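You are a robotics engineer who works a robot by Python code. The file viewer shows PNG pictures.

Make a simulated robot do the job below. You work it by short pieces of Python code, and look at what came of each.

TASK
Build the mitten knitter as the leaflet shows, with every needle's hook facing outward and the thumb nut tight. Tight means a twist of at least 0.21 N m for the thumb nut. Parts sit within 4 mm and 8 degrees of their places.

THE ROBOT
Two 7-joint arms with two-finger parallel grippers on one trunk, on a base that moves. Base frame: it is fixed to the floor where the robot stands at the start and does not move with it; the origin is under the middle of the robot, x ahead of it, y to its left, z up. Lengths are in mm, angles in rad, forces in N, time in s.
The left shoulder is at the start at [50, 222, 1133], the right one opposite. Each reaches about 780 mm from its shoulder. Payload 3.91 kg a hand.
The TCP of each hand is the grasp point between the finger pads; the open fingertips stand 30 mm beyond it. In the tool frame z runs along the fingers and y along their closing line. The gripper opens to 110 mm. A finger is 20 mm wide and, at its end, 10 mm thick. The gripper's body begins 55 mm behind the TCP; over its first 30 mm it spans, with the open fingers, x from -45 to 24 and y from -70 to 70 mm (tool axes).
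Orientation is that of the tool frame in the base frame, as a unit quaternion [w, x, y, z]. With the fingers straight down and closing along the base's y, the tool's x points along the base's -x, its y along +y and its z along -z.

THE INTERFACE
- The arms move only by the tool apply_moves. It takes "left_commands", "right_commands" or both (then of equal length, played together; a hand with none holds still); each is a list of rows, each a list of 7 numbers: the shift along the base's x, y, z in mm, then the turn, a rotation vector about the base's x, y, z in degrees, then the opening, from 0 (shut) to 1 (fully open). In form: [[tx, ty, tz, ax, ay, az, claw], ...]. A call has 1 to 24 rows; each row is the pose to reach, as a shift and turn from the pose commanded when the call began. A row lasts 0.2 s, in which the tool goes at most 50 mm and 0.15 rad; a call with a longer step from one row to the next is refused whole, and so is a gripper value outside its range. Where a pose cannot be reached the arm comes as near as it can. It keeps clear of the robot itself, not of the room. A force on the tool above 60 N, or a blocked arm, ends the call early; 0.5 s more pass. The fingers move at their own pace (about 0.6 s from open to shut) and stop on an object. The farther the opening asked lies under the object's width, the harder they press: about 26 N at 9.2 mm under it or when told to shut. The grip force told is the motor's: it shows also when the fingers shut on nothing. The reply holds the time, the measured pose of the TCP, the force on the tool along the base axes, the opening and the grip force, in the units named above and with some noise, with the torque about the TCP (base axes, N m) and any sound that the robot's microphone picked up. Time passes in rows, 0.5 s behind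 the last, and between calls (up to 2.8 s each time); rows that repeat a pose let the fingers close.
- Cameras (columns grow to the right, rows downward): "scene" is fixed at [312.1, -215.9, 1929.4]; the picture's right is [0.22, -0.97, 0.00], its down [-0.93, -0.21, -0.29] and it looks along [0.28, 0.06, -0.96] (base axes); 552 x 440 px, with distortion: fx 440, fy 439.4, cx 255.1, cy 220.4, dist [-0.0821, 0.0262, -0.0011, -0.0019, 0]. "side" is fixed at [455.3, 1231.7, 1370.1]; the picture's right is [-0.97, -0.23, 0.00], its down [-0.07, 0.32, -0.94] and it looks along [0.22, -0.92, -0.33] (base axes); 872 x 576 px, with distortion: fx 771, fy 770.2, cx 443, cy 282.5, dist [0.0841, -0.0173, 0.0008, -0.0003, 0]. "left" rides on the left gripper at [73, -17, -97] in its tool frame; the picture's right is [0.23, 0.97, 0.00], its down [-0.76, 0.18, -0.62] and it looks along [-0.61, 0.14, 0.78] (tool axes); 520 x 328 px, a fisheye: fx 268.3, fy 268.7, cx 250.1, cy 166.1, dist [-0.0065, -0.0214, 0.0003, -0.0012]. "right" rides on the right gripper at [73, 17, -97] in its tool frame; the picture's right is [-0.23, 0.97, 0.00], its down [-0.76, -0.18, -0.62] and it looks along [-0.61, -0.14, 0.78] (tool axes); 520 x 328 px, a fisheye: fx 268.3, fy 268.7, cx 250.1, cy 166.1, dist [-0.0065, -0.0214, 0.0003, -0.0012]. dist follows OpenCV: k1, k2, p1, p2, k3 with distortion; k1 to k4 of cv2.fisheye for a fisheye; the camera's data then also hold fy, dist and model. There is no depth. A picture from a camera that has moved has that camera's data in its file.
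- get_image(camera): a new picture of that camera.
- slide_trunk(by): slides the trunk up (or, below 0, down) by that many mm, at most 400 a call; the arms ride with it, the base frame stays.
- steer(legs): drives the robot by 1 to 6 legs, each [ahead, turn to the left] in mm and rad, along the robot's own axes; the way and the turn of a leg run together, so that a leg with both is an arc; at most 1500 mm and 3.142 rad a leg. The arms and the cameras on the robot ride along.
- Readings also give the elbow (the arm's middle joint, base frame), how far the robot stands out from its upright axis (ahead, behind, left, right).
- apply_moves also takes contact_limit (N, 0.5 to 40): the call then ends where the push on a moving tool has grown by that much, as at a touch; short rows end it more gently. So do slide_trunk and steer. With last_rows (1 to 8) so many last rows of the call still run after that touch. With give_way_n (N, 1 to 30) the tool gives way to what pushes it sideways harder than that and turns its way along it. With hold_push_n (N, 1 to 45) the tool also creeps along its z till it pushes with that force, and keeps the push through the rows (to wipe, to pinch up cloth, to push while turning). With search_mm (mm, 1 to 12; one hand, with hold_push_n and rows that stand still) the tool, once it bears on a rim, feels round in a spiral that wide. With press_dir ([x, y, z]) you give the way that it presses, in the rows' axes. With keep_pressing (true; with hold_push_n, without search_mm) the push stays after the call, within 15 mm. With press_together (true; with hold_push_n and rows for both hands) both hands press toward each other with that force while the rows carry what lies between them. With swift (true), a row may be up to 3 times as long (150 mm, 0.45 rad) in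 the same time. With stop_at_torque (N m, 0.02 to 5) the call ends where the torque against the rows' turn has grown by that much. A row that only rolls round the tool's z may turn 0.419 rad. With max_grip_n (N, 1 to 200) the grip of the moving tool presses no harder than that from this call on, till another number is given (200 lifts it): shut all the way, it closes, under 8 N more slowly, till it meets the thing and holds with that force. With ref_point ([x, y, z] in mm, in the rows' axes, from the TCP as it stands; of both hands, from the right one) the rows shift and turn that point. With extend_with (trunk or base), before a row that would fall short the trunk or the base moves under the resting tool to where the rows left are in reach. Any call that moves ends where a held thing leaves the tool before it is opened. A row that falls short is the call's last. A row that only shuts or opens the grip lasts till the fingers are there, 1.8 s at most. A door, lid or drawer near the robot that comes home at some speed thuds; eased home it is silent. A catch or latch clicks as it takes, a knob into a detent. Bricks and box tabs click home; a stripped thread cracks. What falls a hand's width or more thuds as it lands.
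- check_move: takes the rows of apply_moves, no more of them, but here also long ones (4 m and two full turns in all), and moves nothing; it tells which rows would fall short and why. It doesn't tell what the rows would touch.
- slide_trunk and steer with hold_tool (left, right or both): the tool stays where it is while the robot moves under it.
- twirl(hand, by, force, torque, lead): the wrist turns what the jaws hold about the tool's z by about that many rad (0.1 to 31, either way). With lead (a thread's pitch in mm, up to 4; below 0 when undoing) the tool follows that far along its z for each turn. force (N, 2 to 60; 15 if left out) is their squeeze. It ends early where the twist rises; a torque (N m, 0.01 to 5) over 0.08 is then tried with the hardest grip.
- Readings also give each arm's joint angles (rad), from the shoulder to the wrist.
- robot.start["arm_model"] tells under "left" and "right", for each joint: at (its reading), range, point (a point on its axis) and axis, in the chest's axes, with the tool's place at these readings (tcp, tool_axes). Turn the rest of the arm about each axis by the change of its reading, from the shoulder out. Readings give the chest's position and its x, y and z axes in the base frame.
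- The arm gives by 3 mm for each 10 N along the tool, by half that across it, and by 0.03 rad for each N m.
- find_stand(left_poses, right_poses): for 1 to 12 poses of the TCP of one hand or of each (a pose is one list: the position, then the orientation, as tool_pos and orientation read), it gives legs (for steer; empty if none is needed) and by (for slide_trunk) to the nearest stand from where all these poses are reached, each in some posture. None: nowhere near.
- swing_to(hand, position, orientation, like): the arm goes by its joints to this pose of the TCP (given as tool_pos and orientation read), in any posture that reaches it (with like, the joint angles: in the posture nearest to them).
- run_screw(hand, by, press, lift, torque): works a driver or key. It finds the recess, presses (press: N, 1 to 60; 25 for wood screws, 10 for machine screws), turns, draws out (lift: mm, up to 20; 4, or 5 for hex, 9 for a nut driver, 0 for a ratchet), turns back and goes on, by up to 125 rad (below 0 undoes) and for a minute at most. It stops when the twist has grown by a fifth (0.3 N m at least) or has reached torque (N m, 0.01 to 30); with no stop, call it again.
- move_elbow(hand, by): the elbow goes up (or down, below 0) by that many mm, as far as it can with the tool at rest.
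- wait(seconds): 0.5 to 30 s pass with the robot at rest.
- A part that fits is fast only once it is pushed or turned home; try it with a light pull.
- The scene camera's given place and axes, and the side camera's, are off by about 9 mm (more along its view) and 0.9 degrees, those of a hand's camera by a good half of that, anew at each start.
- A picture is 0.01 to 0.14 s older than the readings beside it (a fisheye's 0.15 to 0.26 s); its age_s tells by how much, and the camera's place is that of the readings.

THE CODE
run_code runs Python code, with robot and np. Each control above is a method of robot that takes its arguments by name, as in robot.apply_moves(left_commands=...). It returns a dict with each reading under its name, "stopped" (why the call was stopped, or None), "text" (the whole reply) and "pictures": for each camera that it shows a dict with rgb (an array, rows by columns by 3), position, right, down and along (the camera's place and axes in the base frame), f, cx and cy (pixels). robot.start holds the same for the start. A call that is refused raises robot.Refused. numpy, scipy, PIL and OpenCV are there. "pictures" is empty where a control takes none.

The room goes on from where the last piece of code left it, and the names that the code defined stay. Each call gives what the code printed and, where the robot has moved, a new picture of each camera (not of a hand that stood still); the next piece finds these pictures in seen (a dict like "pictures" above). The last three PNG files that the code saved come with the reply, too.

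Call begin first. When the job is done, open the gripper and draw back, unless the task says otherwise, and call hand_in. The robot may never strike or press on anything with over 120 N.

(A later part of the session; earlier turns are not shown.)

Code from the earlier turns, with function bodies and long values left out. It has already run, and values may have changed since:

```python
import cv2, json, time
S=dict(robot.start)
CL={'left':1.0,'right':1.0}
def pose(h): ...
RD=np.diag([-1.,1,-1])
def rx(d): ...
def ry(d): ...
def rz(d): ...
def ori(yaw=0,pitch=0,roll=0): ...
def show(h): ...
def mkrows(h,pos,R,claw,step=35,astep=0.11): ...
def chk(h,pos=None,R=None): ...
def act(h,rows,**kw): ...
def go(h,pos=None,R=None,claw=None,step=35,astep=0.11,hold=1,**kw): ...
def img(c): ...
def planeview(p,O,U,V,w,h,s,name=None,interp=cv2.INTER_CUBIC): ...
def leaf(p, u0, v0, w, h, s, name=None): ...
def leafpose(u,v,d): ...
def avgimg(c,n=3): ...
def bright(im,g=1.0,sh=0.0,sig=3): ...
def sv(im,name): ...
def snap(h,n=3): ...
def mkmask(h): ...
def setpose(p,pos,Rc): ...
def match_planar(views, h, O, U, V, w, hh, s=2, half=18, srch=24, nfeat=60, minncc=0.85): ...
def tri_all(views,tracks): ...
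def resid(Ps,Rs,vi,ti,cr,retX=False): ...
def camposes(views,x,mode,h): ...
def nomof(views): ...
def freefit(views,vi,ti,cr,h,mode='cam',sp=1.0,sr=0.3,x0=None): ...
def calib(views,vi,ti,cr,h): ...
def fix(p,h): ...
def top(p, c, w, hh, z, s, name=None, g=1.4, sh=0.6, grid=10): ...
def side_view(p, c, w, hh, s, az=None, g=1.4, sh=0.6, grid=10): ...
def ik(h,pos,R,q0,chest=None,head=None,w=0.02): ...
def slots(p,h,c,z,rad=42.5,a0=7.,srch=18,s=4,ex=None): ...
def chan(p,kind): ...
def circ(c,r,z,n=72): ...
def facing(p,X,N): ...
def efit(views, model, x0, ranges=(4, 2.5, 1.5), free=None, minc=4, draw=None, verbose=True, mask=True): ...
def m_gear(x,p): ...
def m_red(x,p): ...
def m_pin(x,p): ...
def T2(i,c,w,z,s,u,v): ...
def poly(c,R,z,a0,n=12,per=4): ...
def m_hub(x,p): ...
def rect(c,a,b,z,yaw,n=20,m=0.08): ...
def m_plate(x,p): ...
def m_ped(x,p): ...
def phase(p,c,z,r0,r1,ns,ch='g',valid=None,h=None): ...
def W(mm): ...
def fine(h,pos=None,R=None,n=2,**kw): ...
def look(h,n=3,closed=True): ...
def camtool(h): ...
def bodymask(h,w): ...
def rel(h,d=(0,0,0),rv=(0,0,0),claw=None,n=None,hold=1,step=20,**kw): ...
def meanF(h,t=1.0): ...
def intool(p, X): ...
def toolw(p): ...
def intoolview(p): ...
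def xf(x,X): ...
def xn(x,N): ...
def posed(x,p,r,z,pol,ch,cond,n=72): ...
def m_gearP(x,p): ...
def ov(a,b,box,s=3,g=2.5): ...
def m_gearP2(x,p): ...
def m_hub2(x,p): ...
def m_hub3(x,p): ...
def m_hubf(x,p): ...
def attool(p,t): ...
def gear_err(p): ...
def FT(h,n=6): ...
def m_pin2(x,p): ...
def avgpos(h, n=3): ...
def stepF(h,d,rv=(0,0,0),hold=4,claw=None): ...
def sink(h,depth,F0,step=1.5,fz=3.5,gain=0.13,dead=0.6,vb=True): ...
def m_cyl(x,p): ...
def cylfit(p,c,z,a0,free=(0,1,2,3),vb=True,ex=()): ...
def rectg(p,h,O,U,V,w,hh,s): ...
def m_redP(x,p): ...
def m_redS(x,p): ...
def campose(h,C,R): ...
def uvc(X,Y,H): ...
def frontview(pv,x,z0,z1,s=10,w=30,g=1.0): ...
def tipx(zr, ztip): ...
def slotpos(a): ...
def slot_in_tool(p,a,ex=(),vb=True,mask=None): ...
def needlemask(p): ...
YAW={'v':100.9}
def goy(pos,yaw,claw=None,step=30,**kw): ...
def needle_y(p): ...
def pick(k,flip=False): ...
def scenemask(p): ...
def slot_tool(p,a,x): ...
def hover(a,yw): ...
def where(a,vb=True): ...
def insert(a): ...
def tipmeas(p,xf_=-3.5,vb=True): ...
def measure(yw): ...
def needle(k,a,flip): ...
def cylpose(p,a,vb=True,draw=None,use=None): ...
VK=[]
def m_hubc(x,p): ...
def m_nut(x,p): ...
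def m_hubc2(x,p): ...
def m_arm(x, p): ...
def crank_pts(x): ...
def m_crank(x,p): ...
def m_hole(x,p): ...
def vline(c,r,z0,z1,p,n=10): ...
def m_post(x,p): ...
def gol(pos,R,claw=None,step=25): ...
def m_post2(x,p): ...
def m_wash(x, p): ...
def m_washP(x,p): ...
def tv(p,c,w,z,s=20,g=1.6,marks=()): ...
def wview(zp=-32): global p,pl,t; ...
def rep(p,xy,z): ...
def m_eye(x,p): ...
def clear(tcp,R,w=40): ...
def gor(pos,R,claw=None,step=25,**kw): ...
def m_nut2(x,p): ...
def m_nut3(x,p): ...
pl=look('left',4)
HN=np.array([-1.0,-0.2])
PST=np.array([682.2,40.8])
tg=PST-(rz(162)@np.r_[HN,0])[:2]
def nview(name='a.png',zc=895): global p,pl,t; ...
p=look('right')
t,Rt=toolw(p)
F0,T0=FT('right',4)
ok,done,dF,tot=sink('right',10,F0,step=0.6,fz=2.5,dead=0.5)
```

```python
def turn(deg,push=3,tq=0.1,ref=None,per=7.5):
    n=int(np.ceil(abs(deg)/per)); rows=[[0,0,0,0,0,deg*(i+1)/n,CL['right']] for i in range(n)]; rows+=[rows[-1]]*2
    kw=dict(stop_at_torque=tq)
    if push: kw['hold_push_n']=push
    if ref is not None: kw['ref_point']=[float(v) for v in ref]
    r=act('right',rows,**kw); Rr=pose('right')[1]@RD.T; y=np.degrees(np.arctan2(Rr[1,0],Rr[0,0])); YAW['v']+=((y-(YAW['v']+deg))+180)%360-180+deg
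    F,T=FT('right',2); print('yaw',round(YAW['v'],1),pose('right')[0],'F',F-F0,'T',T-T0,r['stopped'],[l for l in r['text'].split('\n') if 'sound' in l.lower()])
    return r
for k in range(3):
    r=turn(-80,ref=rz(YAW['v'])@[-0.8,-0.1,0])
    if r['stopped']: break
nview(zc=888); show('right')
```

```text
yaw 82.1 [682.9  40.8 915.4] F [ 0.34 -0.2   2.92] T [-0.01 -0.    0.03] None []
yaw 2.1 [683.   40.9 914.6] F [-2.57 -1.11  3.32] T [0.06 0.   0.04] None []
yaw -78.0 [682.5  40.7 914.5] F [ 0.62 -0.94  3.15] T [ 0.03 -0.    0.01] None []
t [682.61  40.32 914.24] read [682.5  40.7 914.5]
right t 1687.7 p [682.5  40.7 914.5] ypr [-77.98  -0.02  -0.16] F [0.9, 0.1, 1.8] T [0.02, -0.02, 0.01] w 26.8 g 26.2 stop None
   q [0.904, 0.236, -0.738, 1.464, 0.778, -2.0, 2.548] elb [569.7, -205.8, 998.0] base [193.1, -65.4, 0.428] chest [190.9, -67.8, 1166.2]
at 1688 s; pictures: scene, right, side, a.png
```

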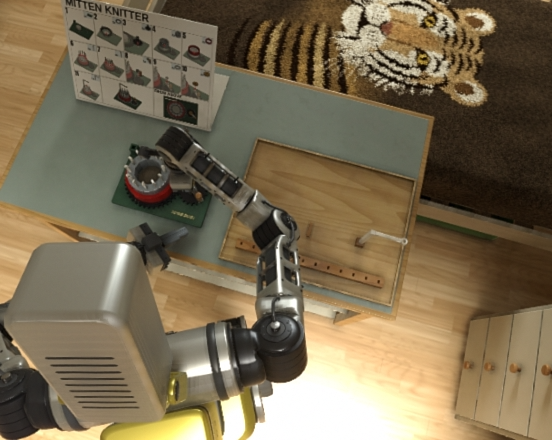

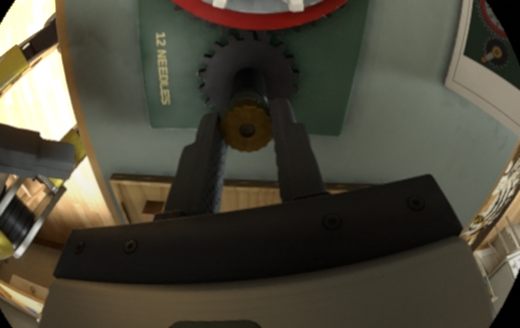

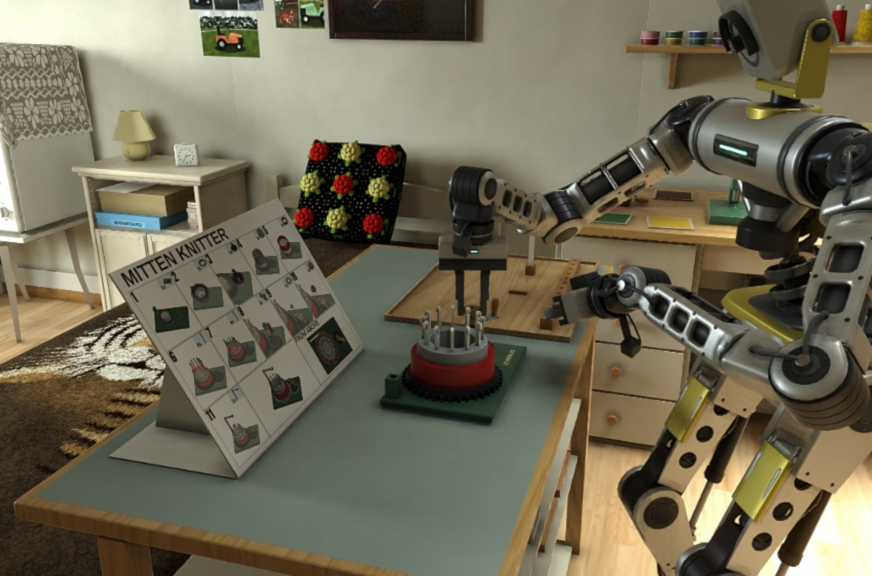

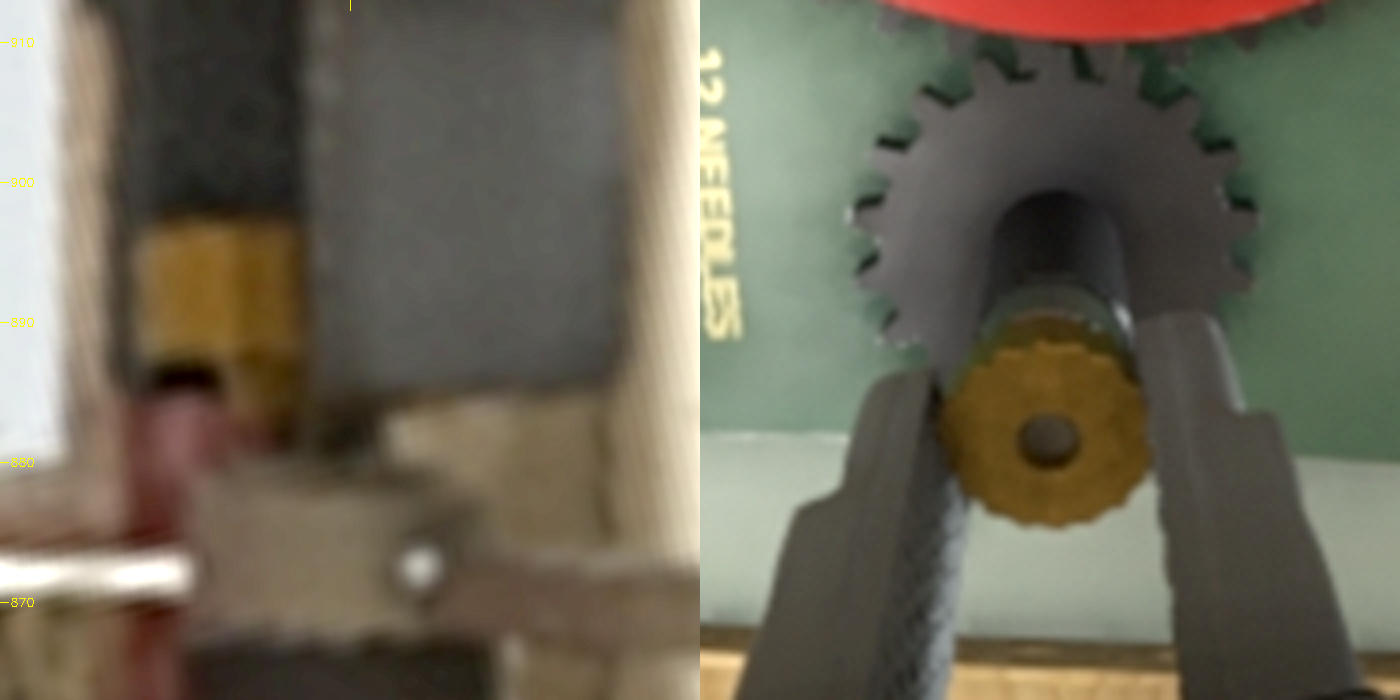

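```python
def regrip(y1=190,dz=0):
    F,T=FT('right',2); dF=F-F0
    rel('right',np.r_[dF[:2]*0.15,max(dF[2],0)*0.3],n=1,hold=1)
    rel('right',claw=W(34),n=1,hold=2)
    deg=y1-YAW['v']
    while deg>1:
        s=min(deg,150); r=rel('right',(0,0,0),(0,0,s),n=int(np.ceil(s/8)),hold=1,contact_limit=4); YAW['v']+=s; deg-=s
        if r['stopped']: raise RuntimeError(r['stopped'])
    # centre on the nut
    for i in range(3):
        p=look('right',2); t,Rt=toolw(p); zt=NT['z']-t[2]
        x=efit([intoolview(p)],m_nut3,[0,0,zt,4.2,13.55],free=[0,1],mask=False,verbose=False); e=np.array([x[0],x[1]+0.3])
        print('  centre err',e,'t',t)
        if np.linalg.norm(e)<0.6 or np.linalg.norm(e)>3: break
        rel('right',rz(YAW['v'])@np.r_[e*0.8,0],n=1,hold=2)
    rel('right',claw=0,n=1,hold=3); F,T=FT('right',2); print('  gripped',S['right_gripper_width'],F-F0,T-T0)
    return x
NT=dict(z=914.4-17.1)
x=regrip(190); show('right')
for k in range(3):
    r=turn(-85,ref=None)
    if r['stopped']: break
nview(zc=888); show('right')
```

```text
centre err [-0.22  0.11] t [682.64  40.61 915.07]
  gripped 26.4 [ 0.29 -0.29  0.38] [-0.01 -0.02  0.01]
right t 1700.4 p [682.8  41.8 914.5] ypr [-170.02   -0.14   -0.33] F [0.3, 0.1, -0.5] T [-0.05, -0.01, 0.0] w 26.4 g 26.0 stop None
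   q [1.34, 0.456, -1.422, 1.471, 1.358, -1.588, -1.894] elb [620.8, -240.9, 1101.7] base [193.1, -65.4, 0.428] chest [189.5, -68.6, 1161.9]
yaw 104.8 [682.6  41.6 914.2] F [-2.2  -1.36  3.27] T [ 0.02 -0.02  0.01] None []
yaw 20.3 [682.2  40.1 914. ] F [-2.94  1.33  2.86] T [-0.03  0.03  0.01] None []
yaw -65.2 [682.5  40.4 913.6] F [-2.82  1.45  3.09] T [ 0.06 -0.    0.04] None []
t [683.13  40.68 913.22] read [682.5  40.4 913.6]
right t 1713.5 p [682.5  40.4 913.6] ypr [-65.19  -0.07  -0.32] F [-2.5, 1.2, 2.4] T [0.0, 0.02, 0.02] w 26.4 g 25.7 stop None
   q [0.998, 0.307, -0.89, 1.457, 0.939, -1.922, 2.407] elb [586.4, -214.7, 1014.6] base [193.1, -65.4, 0.428] chest [189.1, -68.5, 1161.9]
at 1713 s; pictures: scene, right, side, a.png
```

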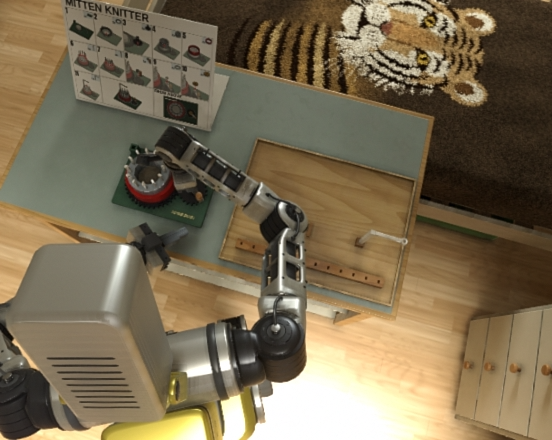

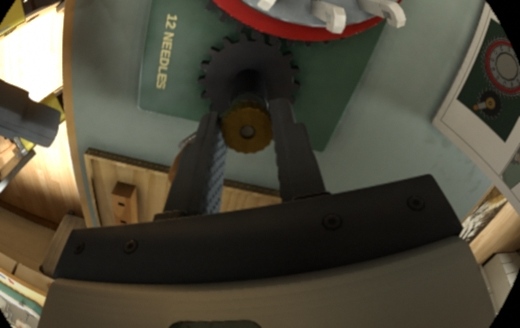

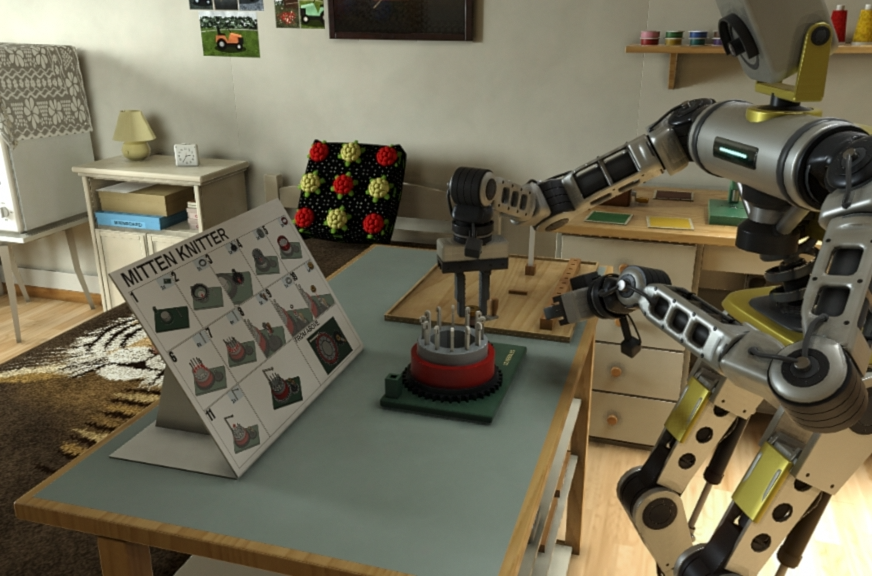

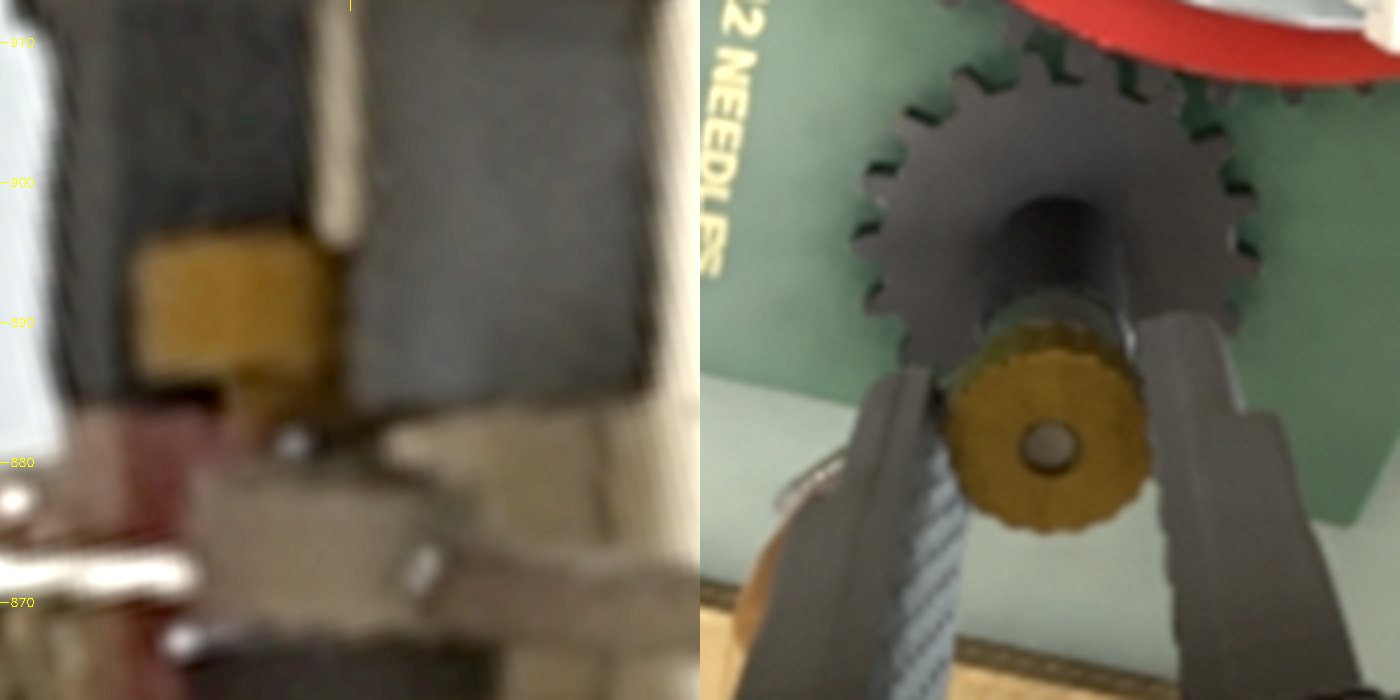

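```python
stop=None
for s_ in range(2):
    NT['z']-=0.89
    x=regrip(190)
    for k in range(3):
        r=turn(-85,ref=None); stop=r['stopped']
        if stop: break
        F,T=FT('right',1); dF=F-F0
        if np.linalg.norm(dF[:2])>2: rel('right',np.r_[dF[:2]*0.12,0],n=1,hold=1)
    if stop: break
nview(zc=888); show('right')
```

```text
centre err [-0.68 -0.52] t [682.61  40.57 912.39]
  centre err [-0.85 -0.52] t [682.3   39.65 911.95]
  centre err [0.67 0.37] t [683.88  41.17 913.03]
  gripped 26.8 [ 0.05 -0.82  0.05] [-0.   -0.   -0.02]
yaw 105.3 [682.7  40.3 911.9] F [-2.67 -3.85  3.13] T [ 0.02 -0.04  0.03] None []
yaw 20.4 [681.1  40.9 912. ] F [-3.67 -3.13  5.2 ] T [-0.02  0.16 -0.02] None []
yaw -64.5 [682.1  42.6 911.2] F [-0.28  3.46  3.7 ] T [ 0.09  0.03 -0.  ] None []
  centre err [-0.85  0.15] t [682.12  40.79 910.62]
  centre err [0.3 0.2] t [682.97  41.23 910.99]
  gripped 25.2 [-0.02 -0.36  0.4 ] [ 0.02  0.   -0.03]
yaw 104.7 [681.5  40.7 910.5] F [-2.03 -4.21  3.07] T [ 0.04 -0.01  0.01] None []
yaw 19.8 [680.2  40.8 909.6] F [-4.52 -0.21  2.62] T [-0.01 -0.02  0.  ] None []
yaw -65.7 [681.6  42.2 909.6] F [-0.8   2.37  5.19] T [-0.05  0.07 -0.01] None []
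t [681.82  42.31 910.03] read [681.6  42.1 909.6]
right t 1774.8 p [681.6  42.1 909.6] ypr [-65.66  -0.     0.  ] F [-0.4, 2.6, 4.7] T [-0.07, 0.04, -0.01] w 25.2 g 26.0 stop None
   q [0.958, 0.286, -0.846, 1.459, 0.881, -1.934, 2.389] elb [580.0, -212.9, 1009.2] base [193.1, -65.4, 0.428] chest [190.6, -67.6, 1165.3]
at 1775 s; pictures: scene, right, side, a.png
```

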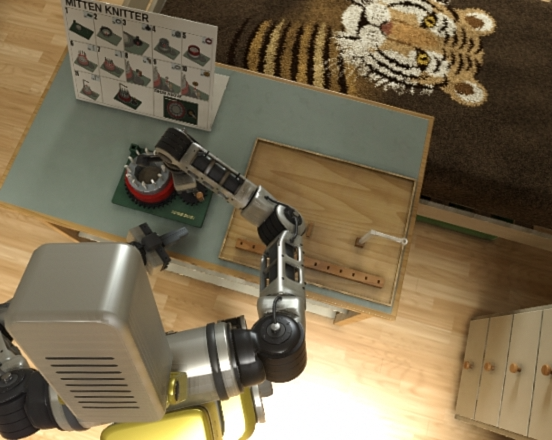

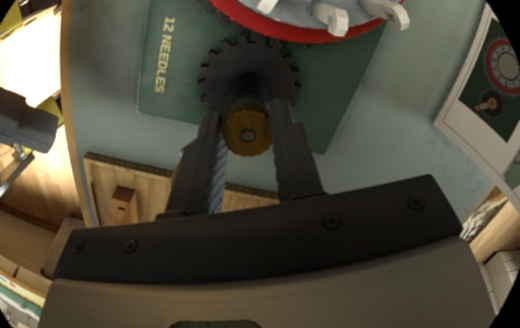

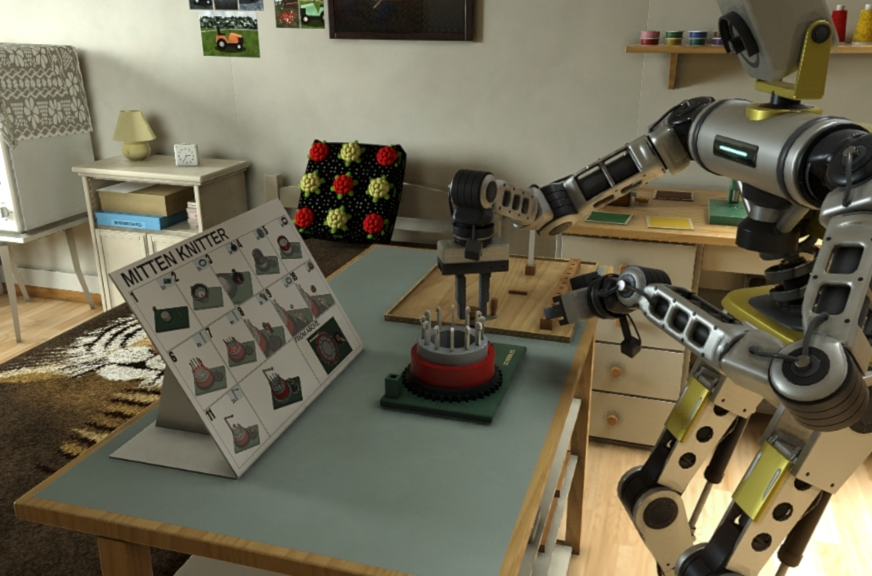

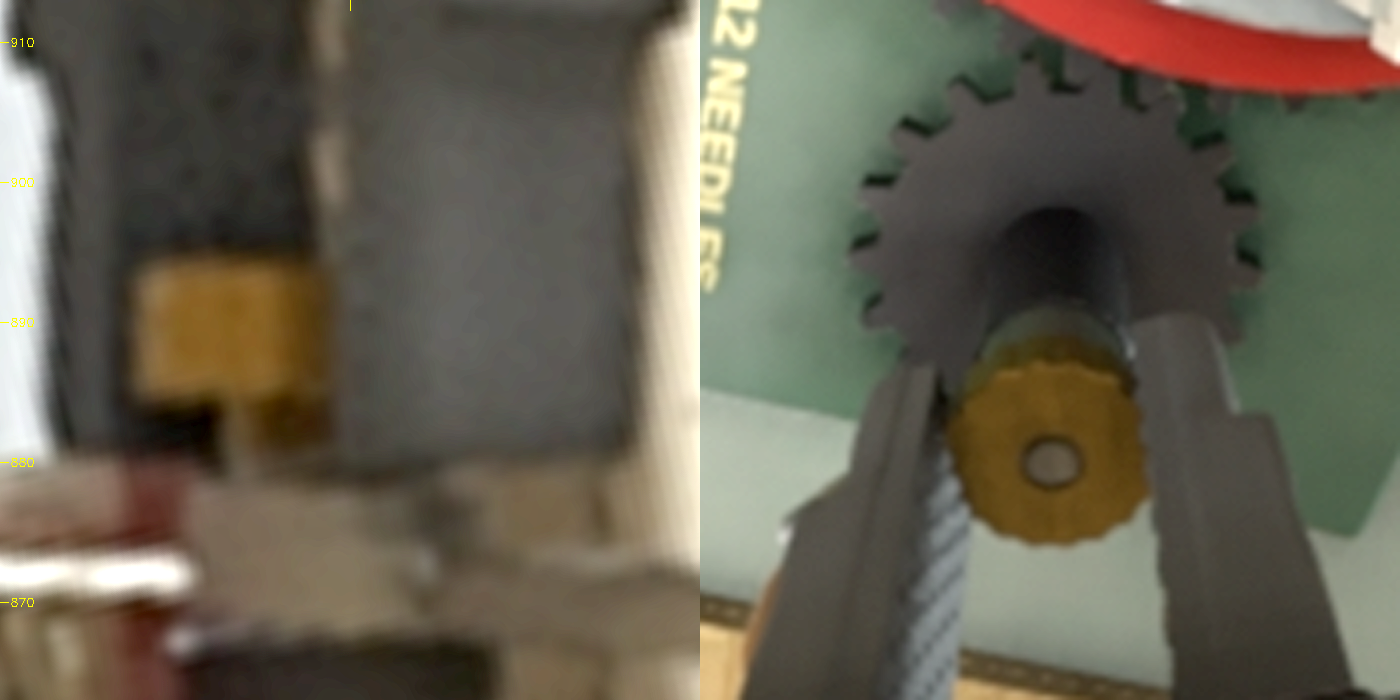

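```python
F,T=FT('right',2); dF=F-F0
rel('right',np.r_[dF[:2]*0.15,max(dF[2],0)*0.3],n=1,hold=1)
rel('right',claw=W(34),n=1,hold=2); rel('right',(0,0,2.5),n=2,hold=1)
for s in (114,113.7):
    r=rel('right',(0,0,0),(0,0,s),n=15,hold=1,contact_limit=4); YAW['v']+=s; assert not r['stopped']
nview(zc=888); show('right'); print(YAW)
sv(np.hstack([side_view(pl,(681.2,43,882),36,36,20,g=2.2),side_view(pl,(675,30,885),90,80,9,g=1.8)]),'b.png')
```

```text
t [681.77  40.41 912.32] read [681.5  41.1 912.7]
right t 1786.0 p [681.5  41.1 912.7] ypr [162.28  -0.08  -0.24] F [0.2, -0.2, -0.4] T [0.03, 0.0, 0.03] w 34.4 g 0.1 stop None
   q [1.325, 0.45, -1.415, 1.466, 1.344, -1.59, -1.414] elb [615.9, -241.4, 1100.1] base [193.1, -65.4, 0.428] chest [190.2, -68.0, 1164.7]
{'v': np.float64(162.03664988670045)}
at 1786 s; pictures: scene, right, side, a.png, b.png
```

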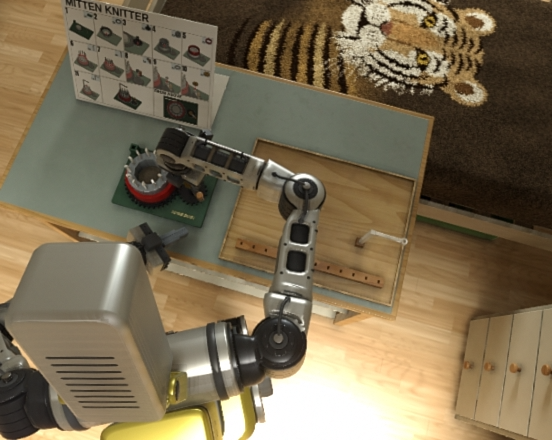

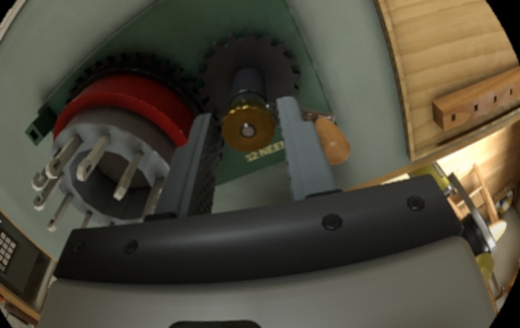

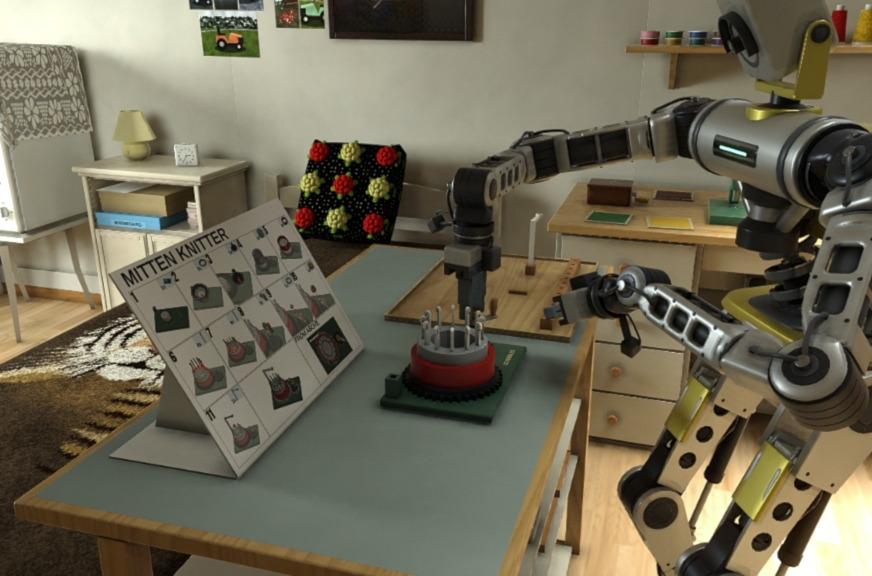

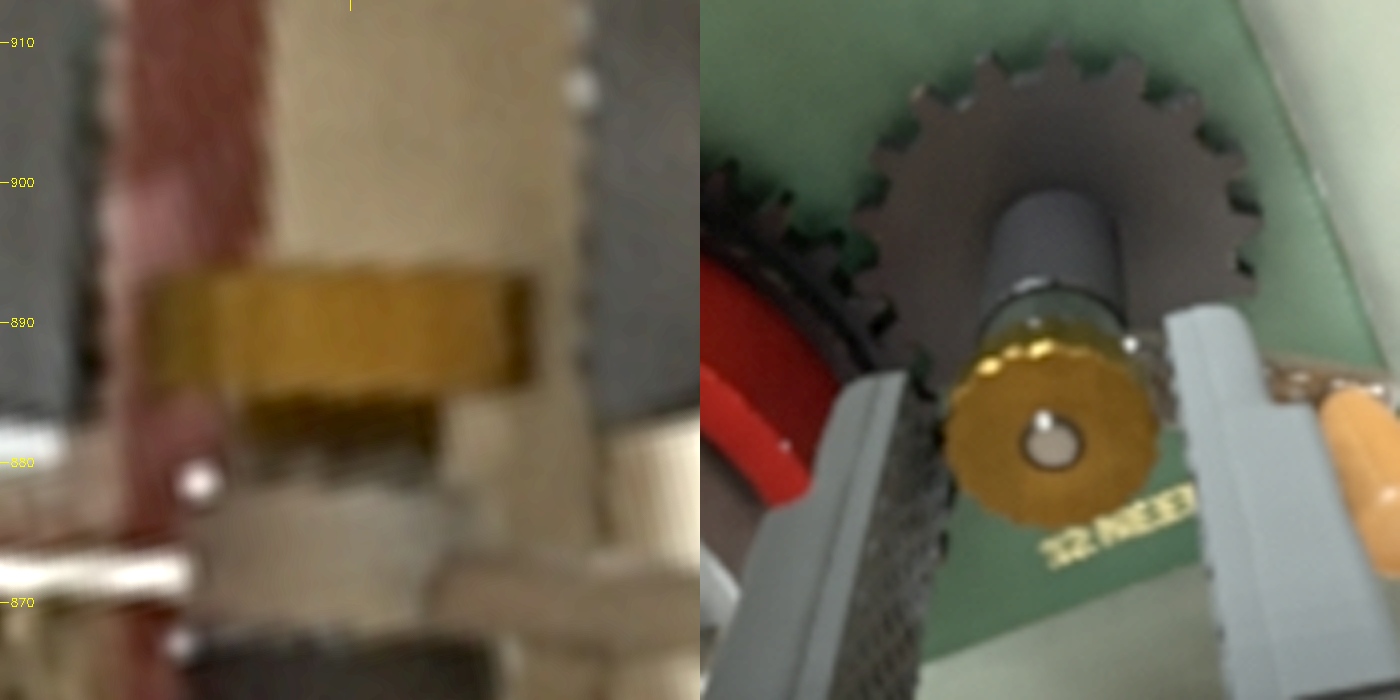

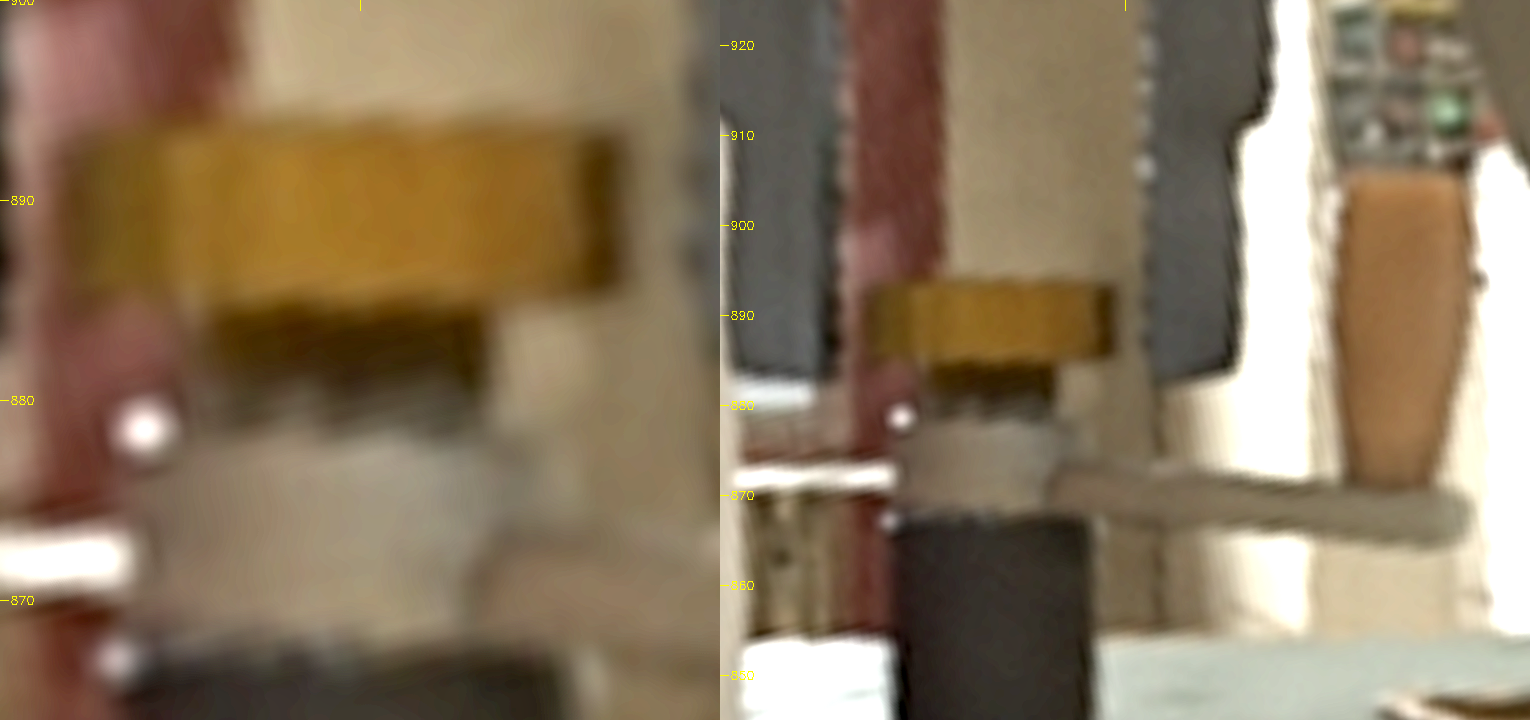

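```python
sv(np.hstack([top(VK[0],(690,120),300,220,816,2.6),top(p,(690,120),300,220,816,2.6)]),'a.png')
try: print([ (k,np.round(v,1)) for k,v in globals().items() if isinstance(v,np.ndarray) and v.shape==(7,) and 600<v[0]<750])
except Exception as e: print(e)
for pt,yw,pi_ in [((628,225),-25,40),((622,105),0,45),((628,225),-10,35)]:
    R=ori(yw,pi_); tip=np.r_[pt,816+10*np.sin(np.radians(pi_))]; tcp=tip-30*R[:,2]
    q,e,elb=ik('left',tcp,R,np.array(S['left_joint angles'])); print(pt,tcp,q,round(e,1),elb,'cam',tcp+R@[73,-17,-97])
```

```text
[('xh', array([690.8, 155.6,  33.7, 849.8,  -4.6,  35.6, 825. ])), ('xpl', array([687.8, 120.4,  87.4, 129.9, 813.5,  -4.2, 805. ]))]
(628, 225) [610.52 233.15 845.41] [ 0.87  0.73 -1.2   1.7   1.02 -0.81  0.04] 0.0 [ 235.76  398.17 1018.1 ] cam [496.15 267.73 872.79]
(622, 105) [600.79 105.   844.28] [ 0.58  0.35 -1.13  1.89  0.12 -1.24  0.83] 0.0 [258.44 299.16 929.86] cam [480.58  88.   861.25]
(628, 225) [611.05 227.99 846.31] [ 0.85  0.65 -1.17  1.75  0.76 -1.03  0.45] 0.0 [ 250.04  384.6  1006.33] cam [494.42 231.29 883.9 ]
at 1786 s; pictures: a.png
```

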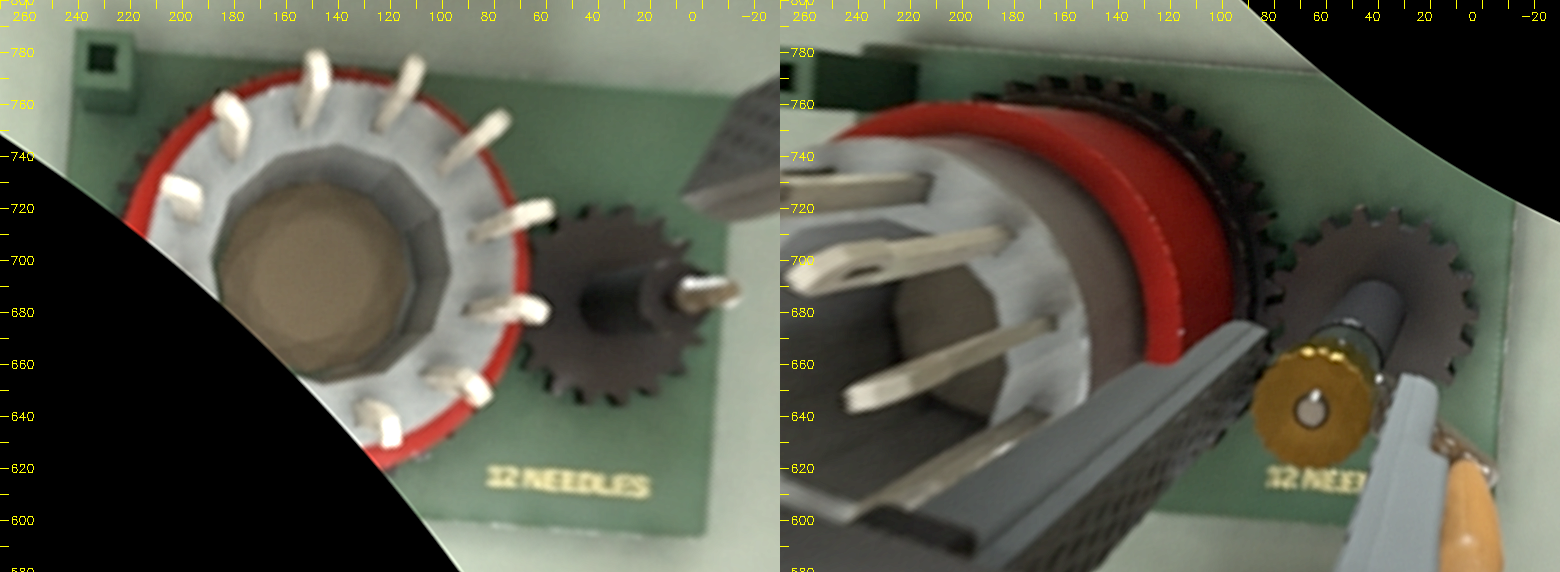

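```python
RL=ori(-35,30); tipL=np.r_[626,233,816+5]; tcpL=tipL-30*RL[:,2]
gol((525,140,930),ori(-38,52)); gol((570,255,920),ori(-35,35)); gol(tcpL+[0,0,30],RL,step=12)
pl=look('left',3); sv(np.hstack([top(pl,(640,225),110,110,816,6),bright(cv2.resize(pl['rgb'][0:220,150:370],None,fx=3,fy=3,interpolation=cv2.INTER_CUBIC),1.4)]),'a.png'); show('left')
```

```text
left t 1790.9 p [612.8 242.  877.9] ypr [-34.96  30.14   0.01] F [-0.3, 0.2, 0.1] T [0.04, 0.01, 0.0] w 0.0 g 18.2 stop None
   q [1.122, 0.707, -1.339, 1.623, 1.319, -1.002, -0.178] elb [269.6, 407.8, 1060.8] base [193.1, -65.4, 0.428] chest [191.3, -68.1, 1162.3]
at 1791 s; pictures: scene, left, side, a.png
```

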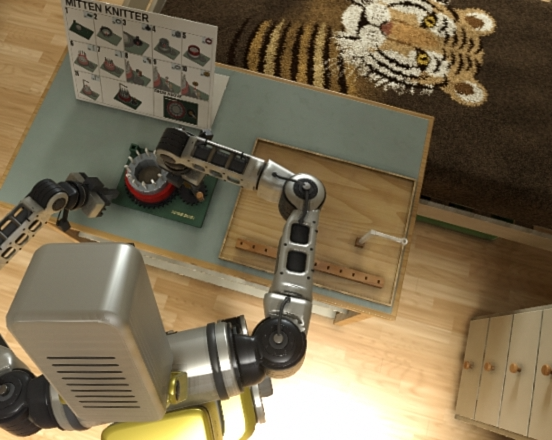

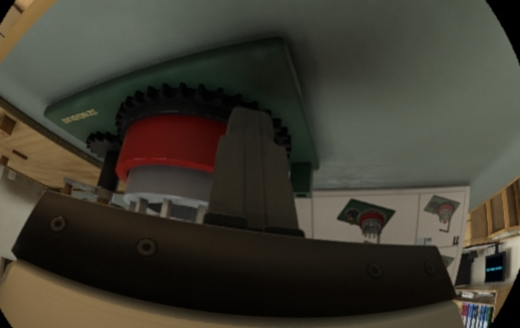

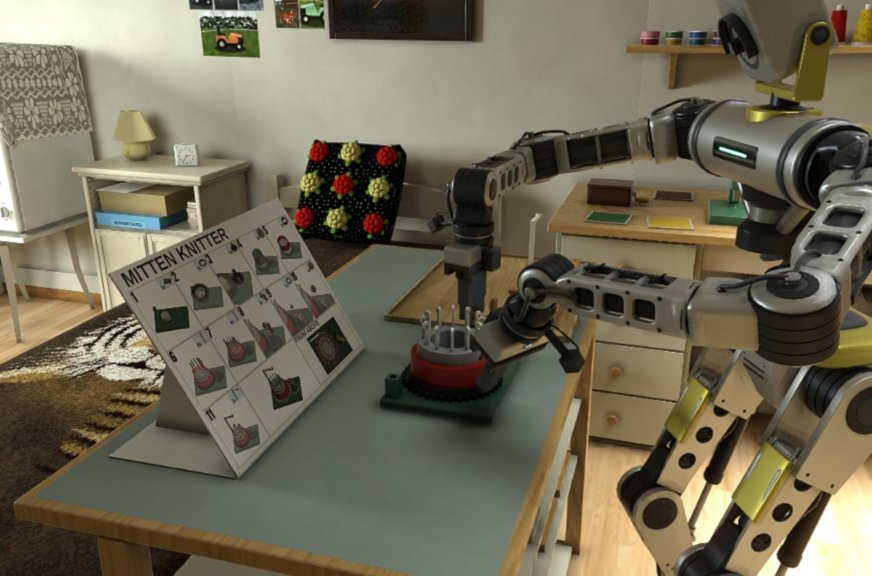

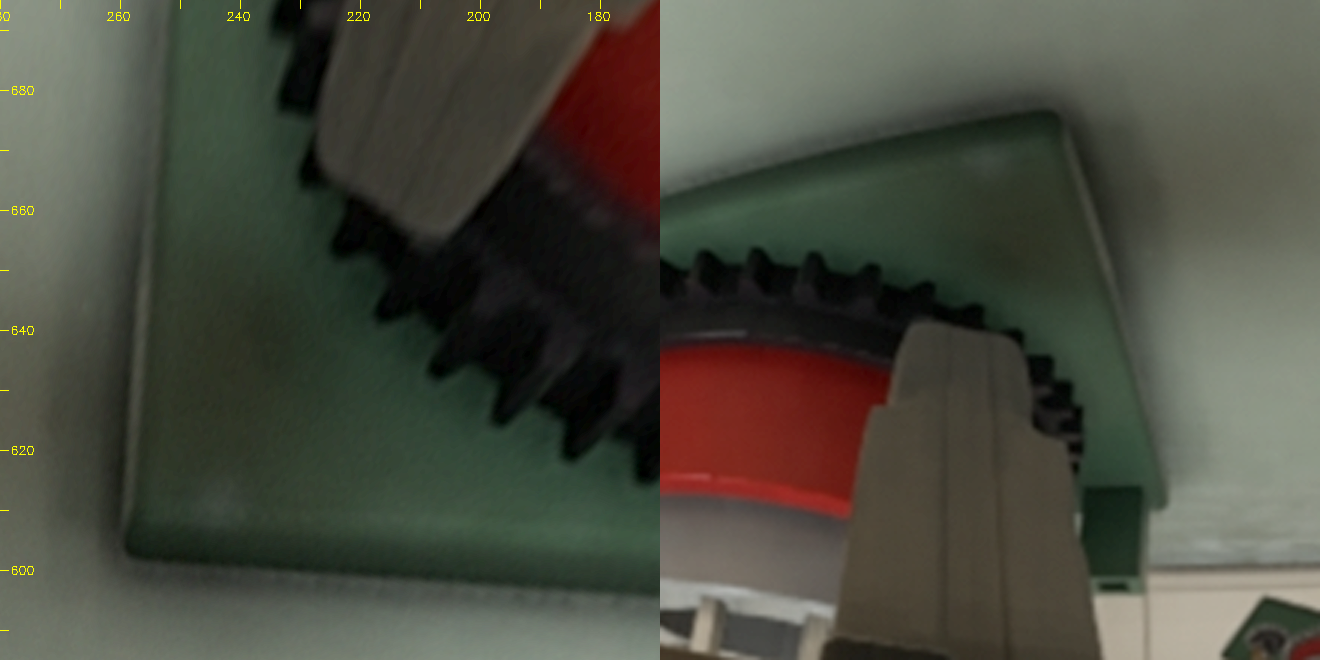

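```python
FL0,_=FT('left',2)
r=rel('left',(1,-1,-24),step=6,contact_limit=3); print(pose('left')[0])
r=rel('left',(0,0,-12),step=1.5,contact_limit=3); print(pose('left')[0],meanF('left')-FL0)
r=act('left',[[0,0,0,0,0,0,0]]*10,hold_push_n=14,press_dir=[0,0,-1],keep_pressing=True); print(r['stopped'],pose('left')[0],meanF('left')-FL0)
show('left'); show('right')
```

```text
[614.4 240.  853.7]
STOP: stopped in row 7 (left hand): the force on the tool changed by as much as was asked; the commanded pose now lies on the row's line, as far along as the tool got
[614.2 240.5 846.8] [-0.22  0.2   0.14]
None [614.3 240.4 846.7] [-4.35  0.86 13.54]
left t 1799.5 p [614.3 240.4 846.7] ypr [-35.01  30.32   0.21] F [-4.4, 1.8, 12.8] T [-0.03, 0.07, 0.0] w 0.0 g 18.2 stop None
   q [1.066, 0.679, -1.351, 1.567, 1.285, -0.944, -0.209] elb [266.7, 401.1, 1049.5] base [193.1, -65.4, 0.428] chest [189.6, -68.8, 1162.4]
right t 1799.5 p [682.   40.1 912.9] ypr [162.28  -0.17  -0.37] F [-0.1, -0.2, -0.1] T [0.01, 0.01, -0.01] w 34.4 g 0.0 stop None
   q [1.326, 0.452, -1.412, 1.468, 1.347, -1.593, -1.412] elb [620.6, -240.7, 1095.5] base [193.1, -65.4, 0.428] chest [189.6, -68.8, 1162.4]
at 1800 s; pictures: scene, left, side
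```

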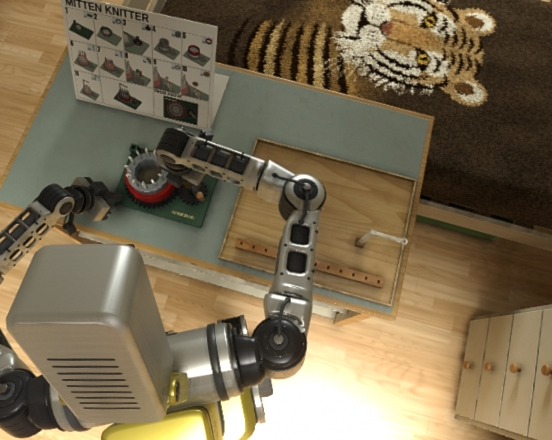

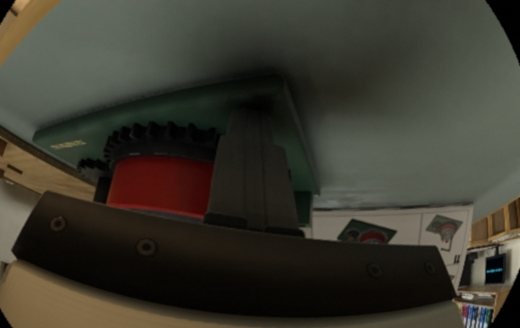

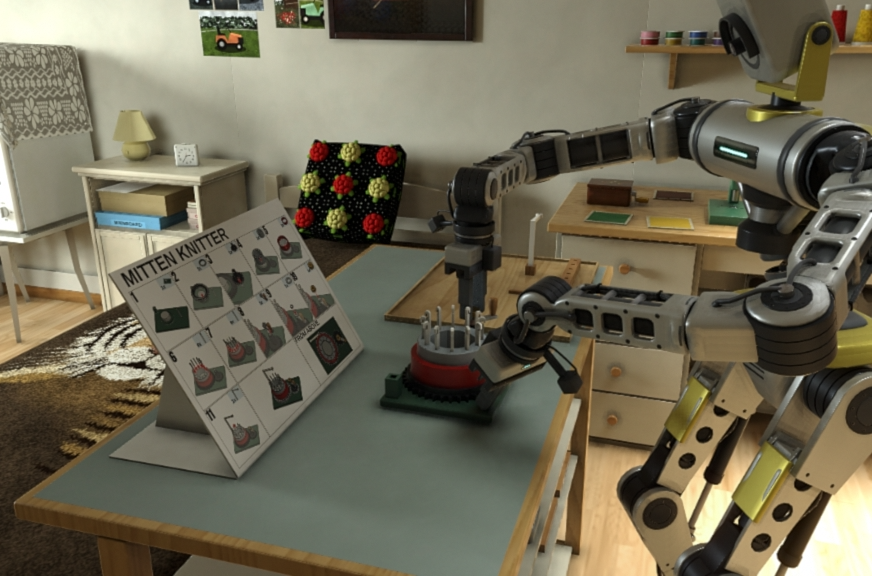

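```python
r=rel('right',(0,0,0),(0,0,38),n=5,hold=1,contact_limit=4); YAW['v']+=38
NT['z']=894.3
def centre():
    for i in range(3):
        p=look('right',2); t,Rt=toolw(p); zt=NT['z']-t[2]
        x=efit([intoolview(p)],m_nut3,[0,0,zt,4.2,13.55],free=[0,1],mask=False,verbose=False); e=np.array([x[0]-0.5,x[1]+0.3])
        print('  centre err',e,'t',t)
        if np.linalg.norm(e)<0.6 or np.linalg.norm(e)>3: break
        rel('right',rz(YAW['v'])@np.r_[e*0.7,0],n=1,hold=2)
centre()
F0,T0=FT('right',8); print(F0,T0)
rel('right',claw=0,n=1,hold=3); F,T=FT('right',3); print(S['right_gripper_width'],F-F0,T-T0)
def turn2(deg,tq,per=3.0,d=(0,0,0),n=4):
    m=int(np.ceil(abs(deg)/per)); dd=np.array(d,float)+[0,0,1.25*deg/360]
    rows=[list(dd*(i+1)/m)+[0,0,deg*(i+1)/m,CL['right']] for i in range(m)]; rows+=[rows[-1]]
    r=act('right',rows,**({'stop_at_torque':tq} if tq else {})); Rr=pose('right')[1]@RD.T; y=np.degrees(np.arctan2(Rr[1,0],Rr[0,0])); YAW['v']+=((y-(YAW['v']+deg))+180)%360-180+deg
    F,T=FT('right',n); print('yaw',round(YAW['v'],1),pose('right')[0],'F',F-F0,'T',np.round(T-T0,3).tolist(),'L',S['left_mean force'],r['stopped'],[l for l in r['text'].split('\n') if 'sound' in l.lower() or 'heard' in l.lower()])
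    return r,F-F0,T-T0
dF=F-F0
while YAW['v']>-40:
    r,dF,dT=turn2(-40,0.1,d=np.r_[dF[:2]*0.1,dF[2]*0.2],n=2)
    if r['stopped'] or dT[2]>0.08: break
print(r['text'])
```

```text
centre err [-0.63  0.8 ] t [681.87  42.08 911.66]
  centre err [-0.38 -0.37] t [682.75  40.68 912.94]
[-0.05 -0.07 -0.  ] [0.01 0.   0.01]
25.4 [ 0.37 -1.26  0.36] [-0.04  0.    0.  ]
yaw 160.4 [682.4  41.6 911.8] F [0.4  0.11 1.04] T [-0.003, 0.039, 0.015] L [-4.74, 0.65, 14.7] None []
yaw 120.2 [682.1  41.2 911.7] F [ 0.19 -2.57  0.62] T [-0.068, 0.084, 0.015] L [-4.39, 1.28, 14.83] None []
yaw 80.3 [682.2  40.5 912.6] F [-1.81 -1.66  0.54] T [-0.028, -0.006, -0.0] L [-4.32, 0.95, 14.02] None []
yaw 40.6 [681.7  40.8 912.4] F [-2.42 -1.06  0.18] T [-0.012, 0.029, 0.015] L [-4.19, 0.74, 14.45] None []
yaw 0.3 [680.1  41.1 912.1] F [-3.38  1.3   0.14] T [-0.008, 0.014, 0.015] L [-4.84, 0.56, 14.92] None []
yaw -39.5 [680.2  41.5 912. ] F [-0.79  3.5   0.11] T [-0.073, 0.094, 0.015] L [-4.69, 0.57, 15.27] None []
yaw -79.7 [682.7  42.2 911. ] F [-0.02  3.81 -0.1 ] T [0.148, -0.096, -0.0] L [-4.41, 0.67, 13.43] None []
time_s: 1838.4
left_tool_pos: [614.4, 240.4, 846.7]
left_orientation: [0.249, 0.291, 0.921, -0.077]
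left_wrist_force: [-5.3, 0.6, 13.2]
left_still pressing with: 14
left_torque: [-0.06, 0.08, 0.0]
left_gripper_width: 0.0
left_gripper_force: 17.6
left_joint angles: [1.063, 0.677, -1.351, 1.564, 1.285, -0.942, -0.211]
left_elbow: [270.1, 400.4, 1048.8]
right_tool_pos: [682.7, 42.2, 911.0]
right_orientation: [-0.001, 0.641, 0.768, 0.0]
right_wrist_force: [0.7, 2.9, -0.5]
right_torque: [0.28, -0.07, 0.03]
right_gripper_width: 25.4
right_gripper_force: 26.1
right_joint angles: [1.061, 0.356, -1.011, 1.457, 1.04, -1.838, 2.705]
right_elbow: [595.4, -225.6, 1031.7]
right joints allow a turn about the tool's z of: [0.349, -5.76]
trunk travel left (down, up): [-405.0, 78.0]
robot x, y, heading: [193.2, -65.4, 0.428]
stands out: [558.0, 293.0, 462.0, 383.0]
chest position: [190.2, -68.7, 1164.2]
chest axes: [[0.9109, 0.4125, 0.0012], [-0.4125, 0.9109, -0.0002], [-0.0012, -0.0003, 1.0]]
at 1839 s; pictures: scene, right, side
```

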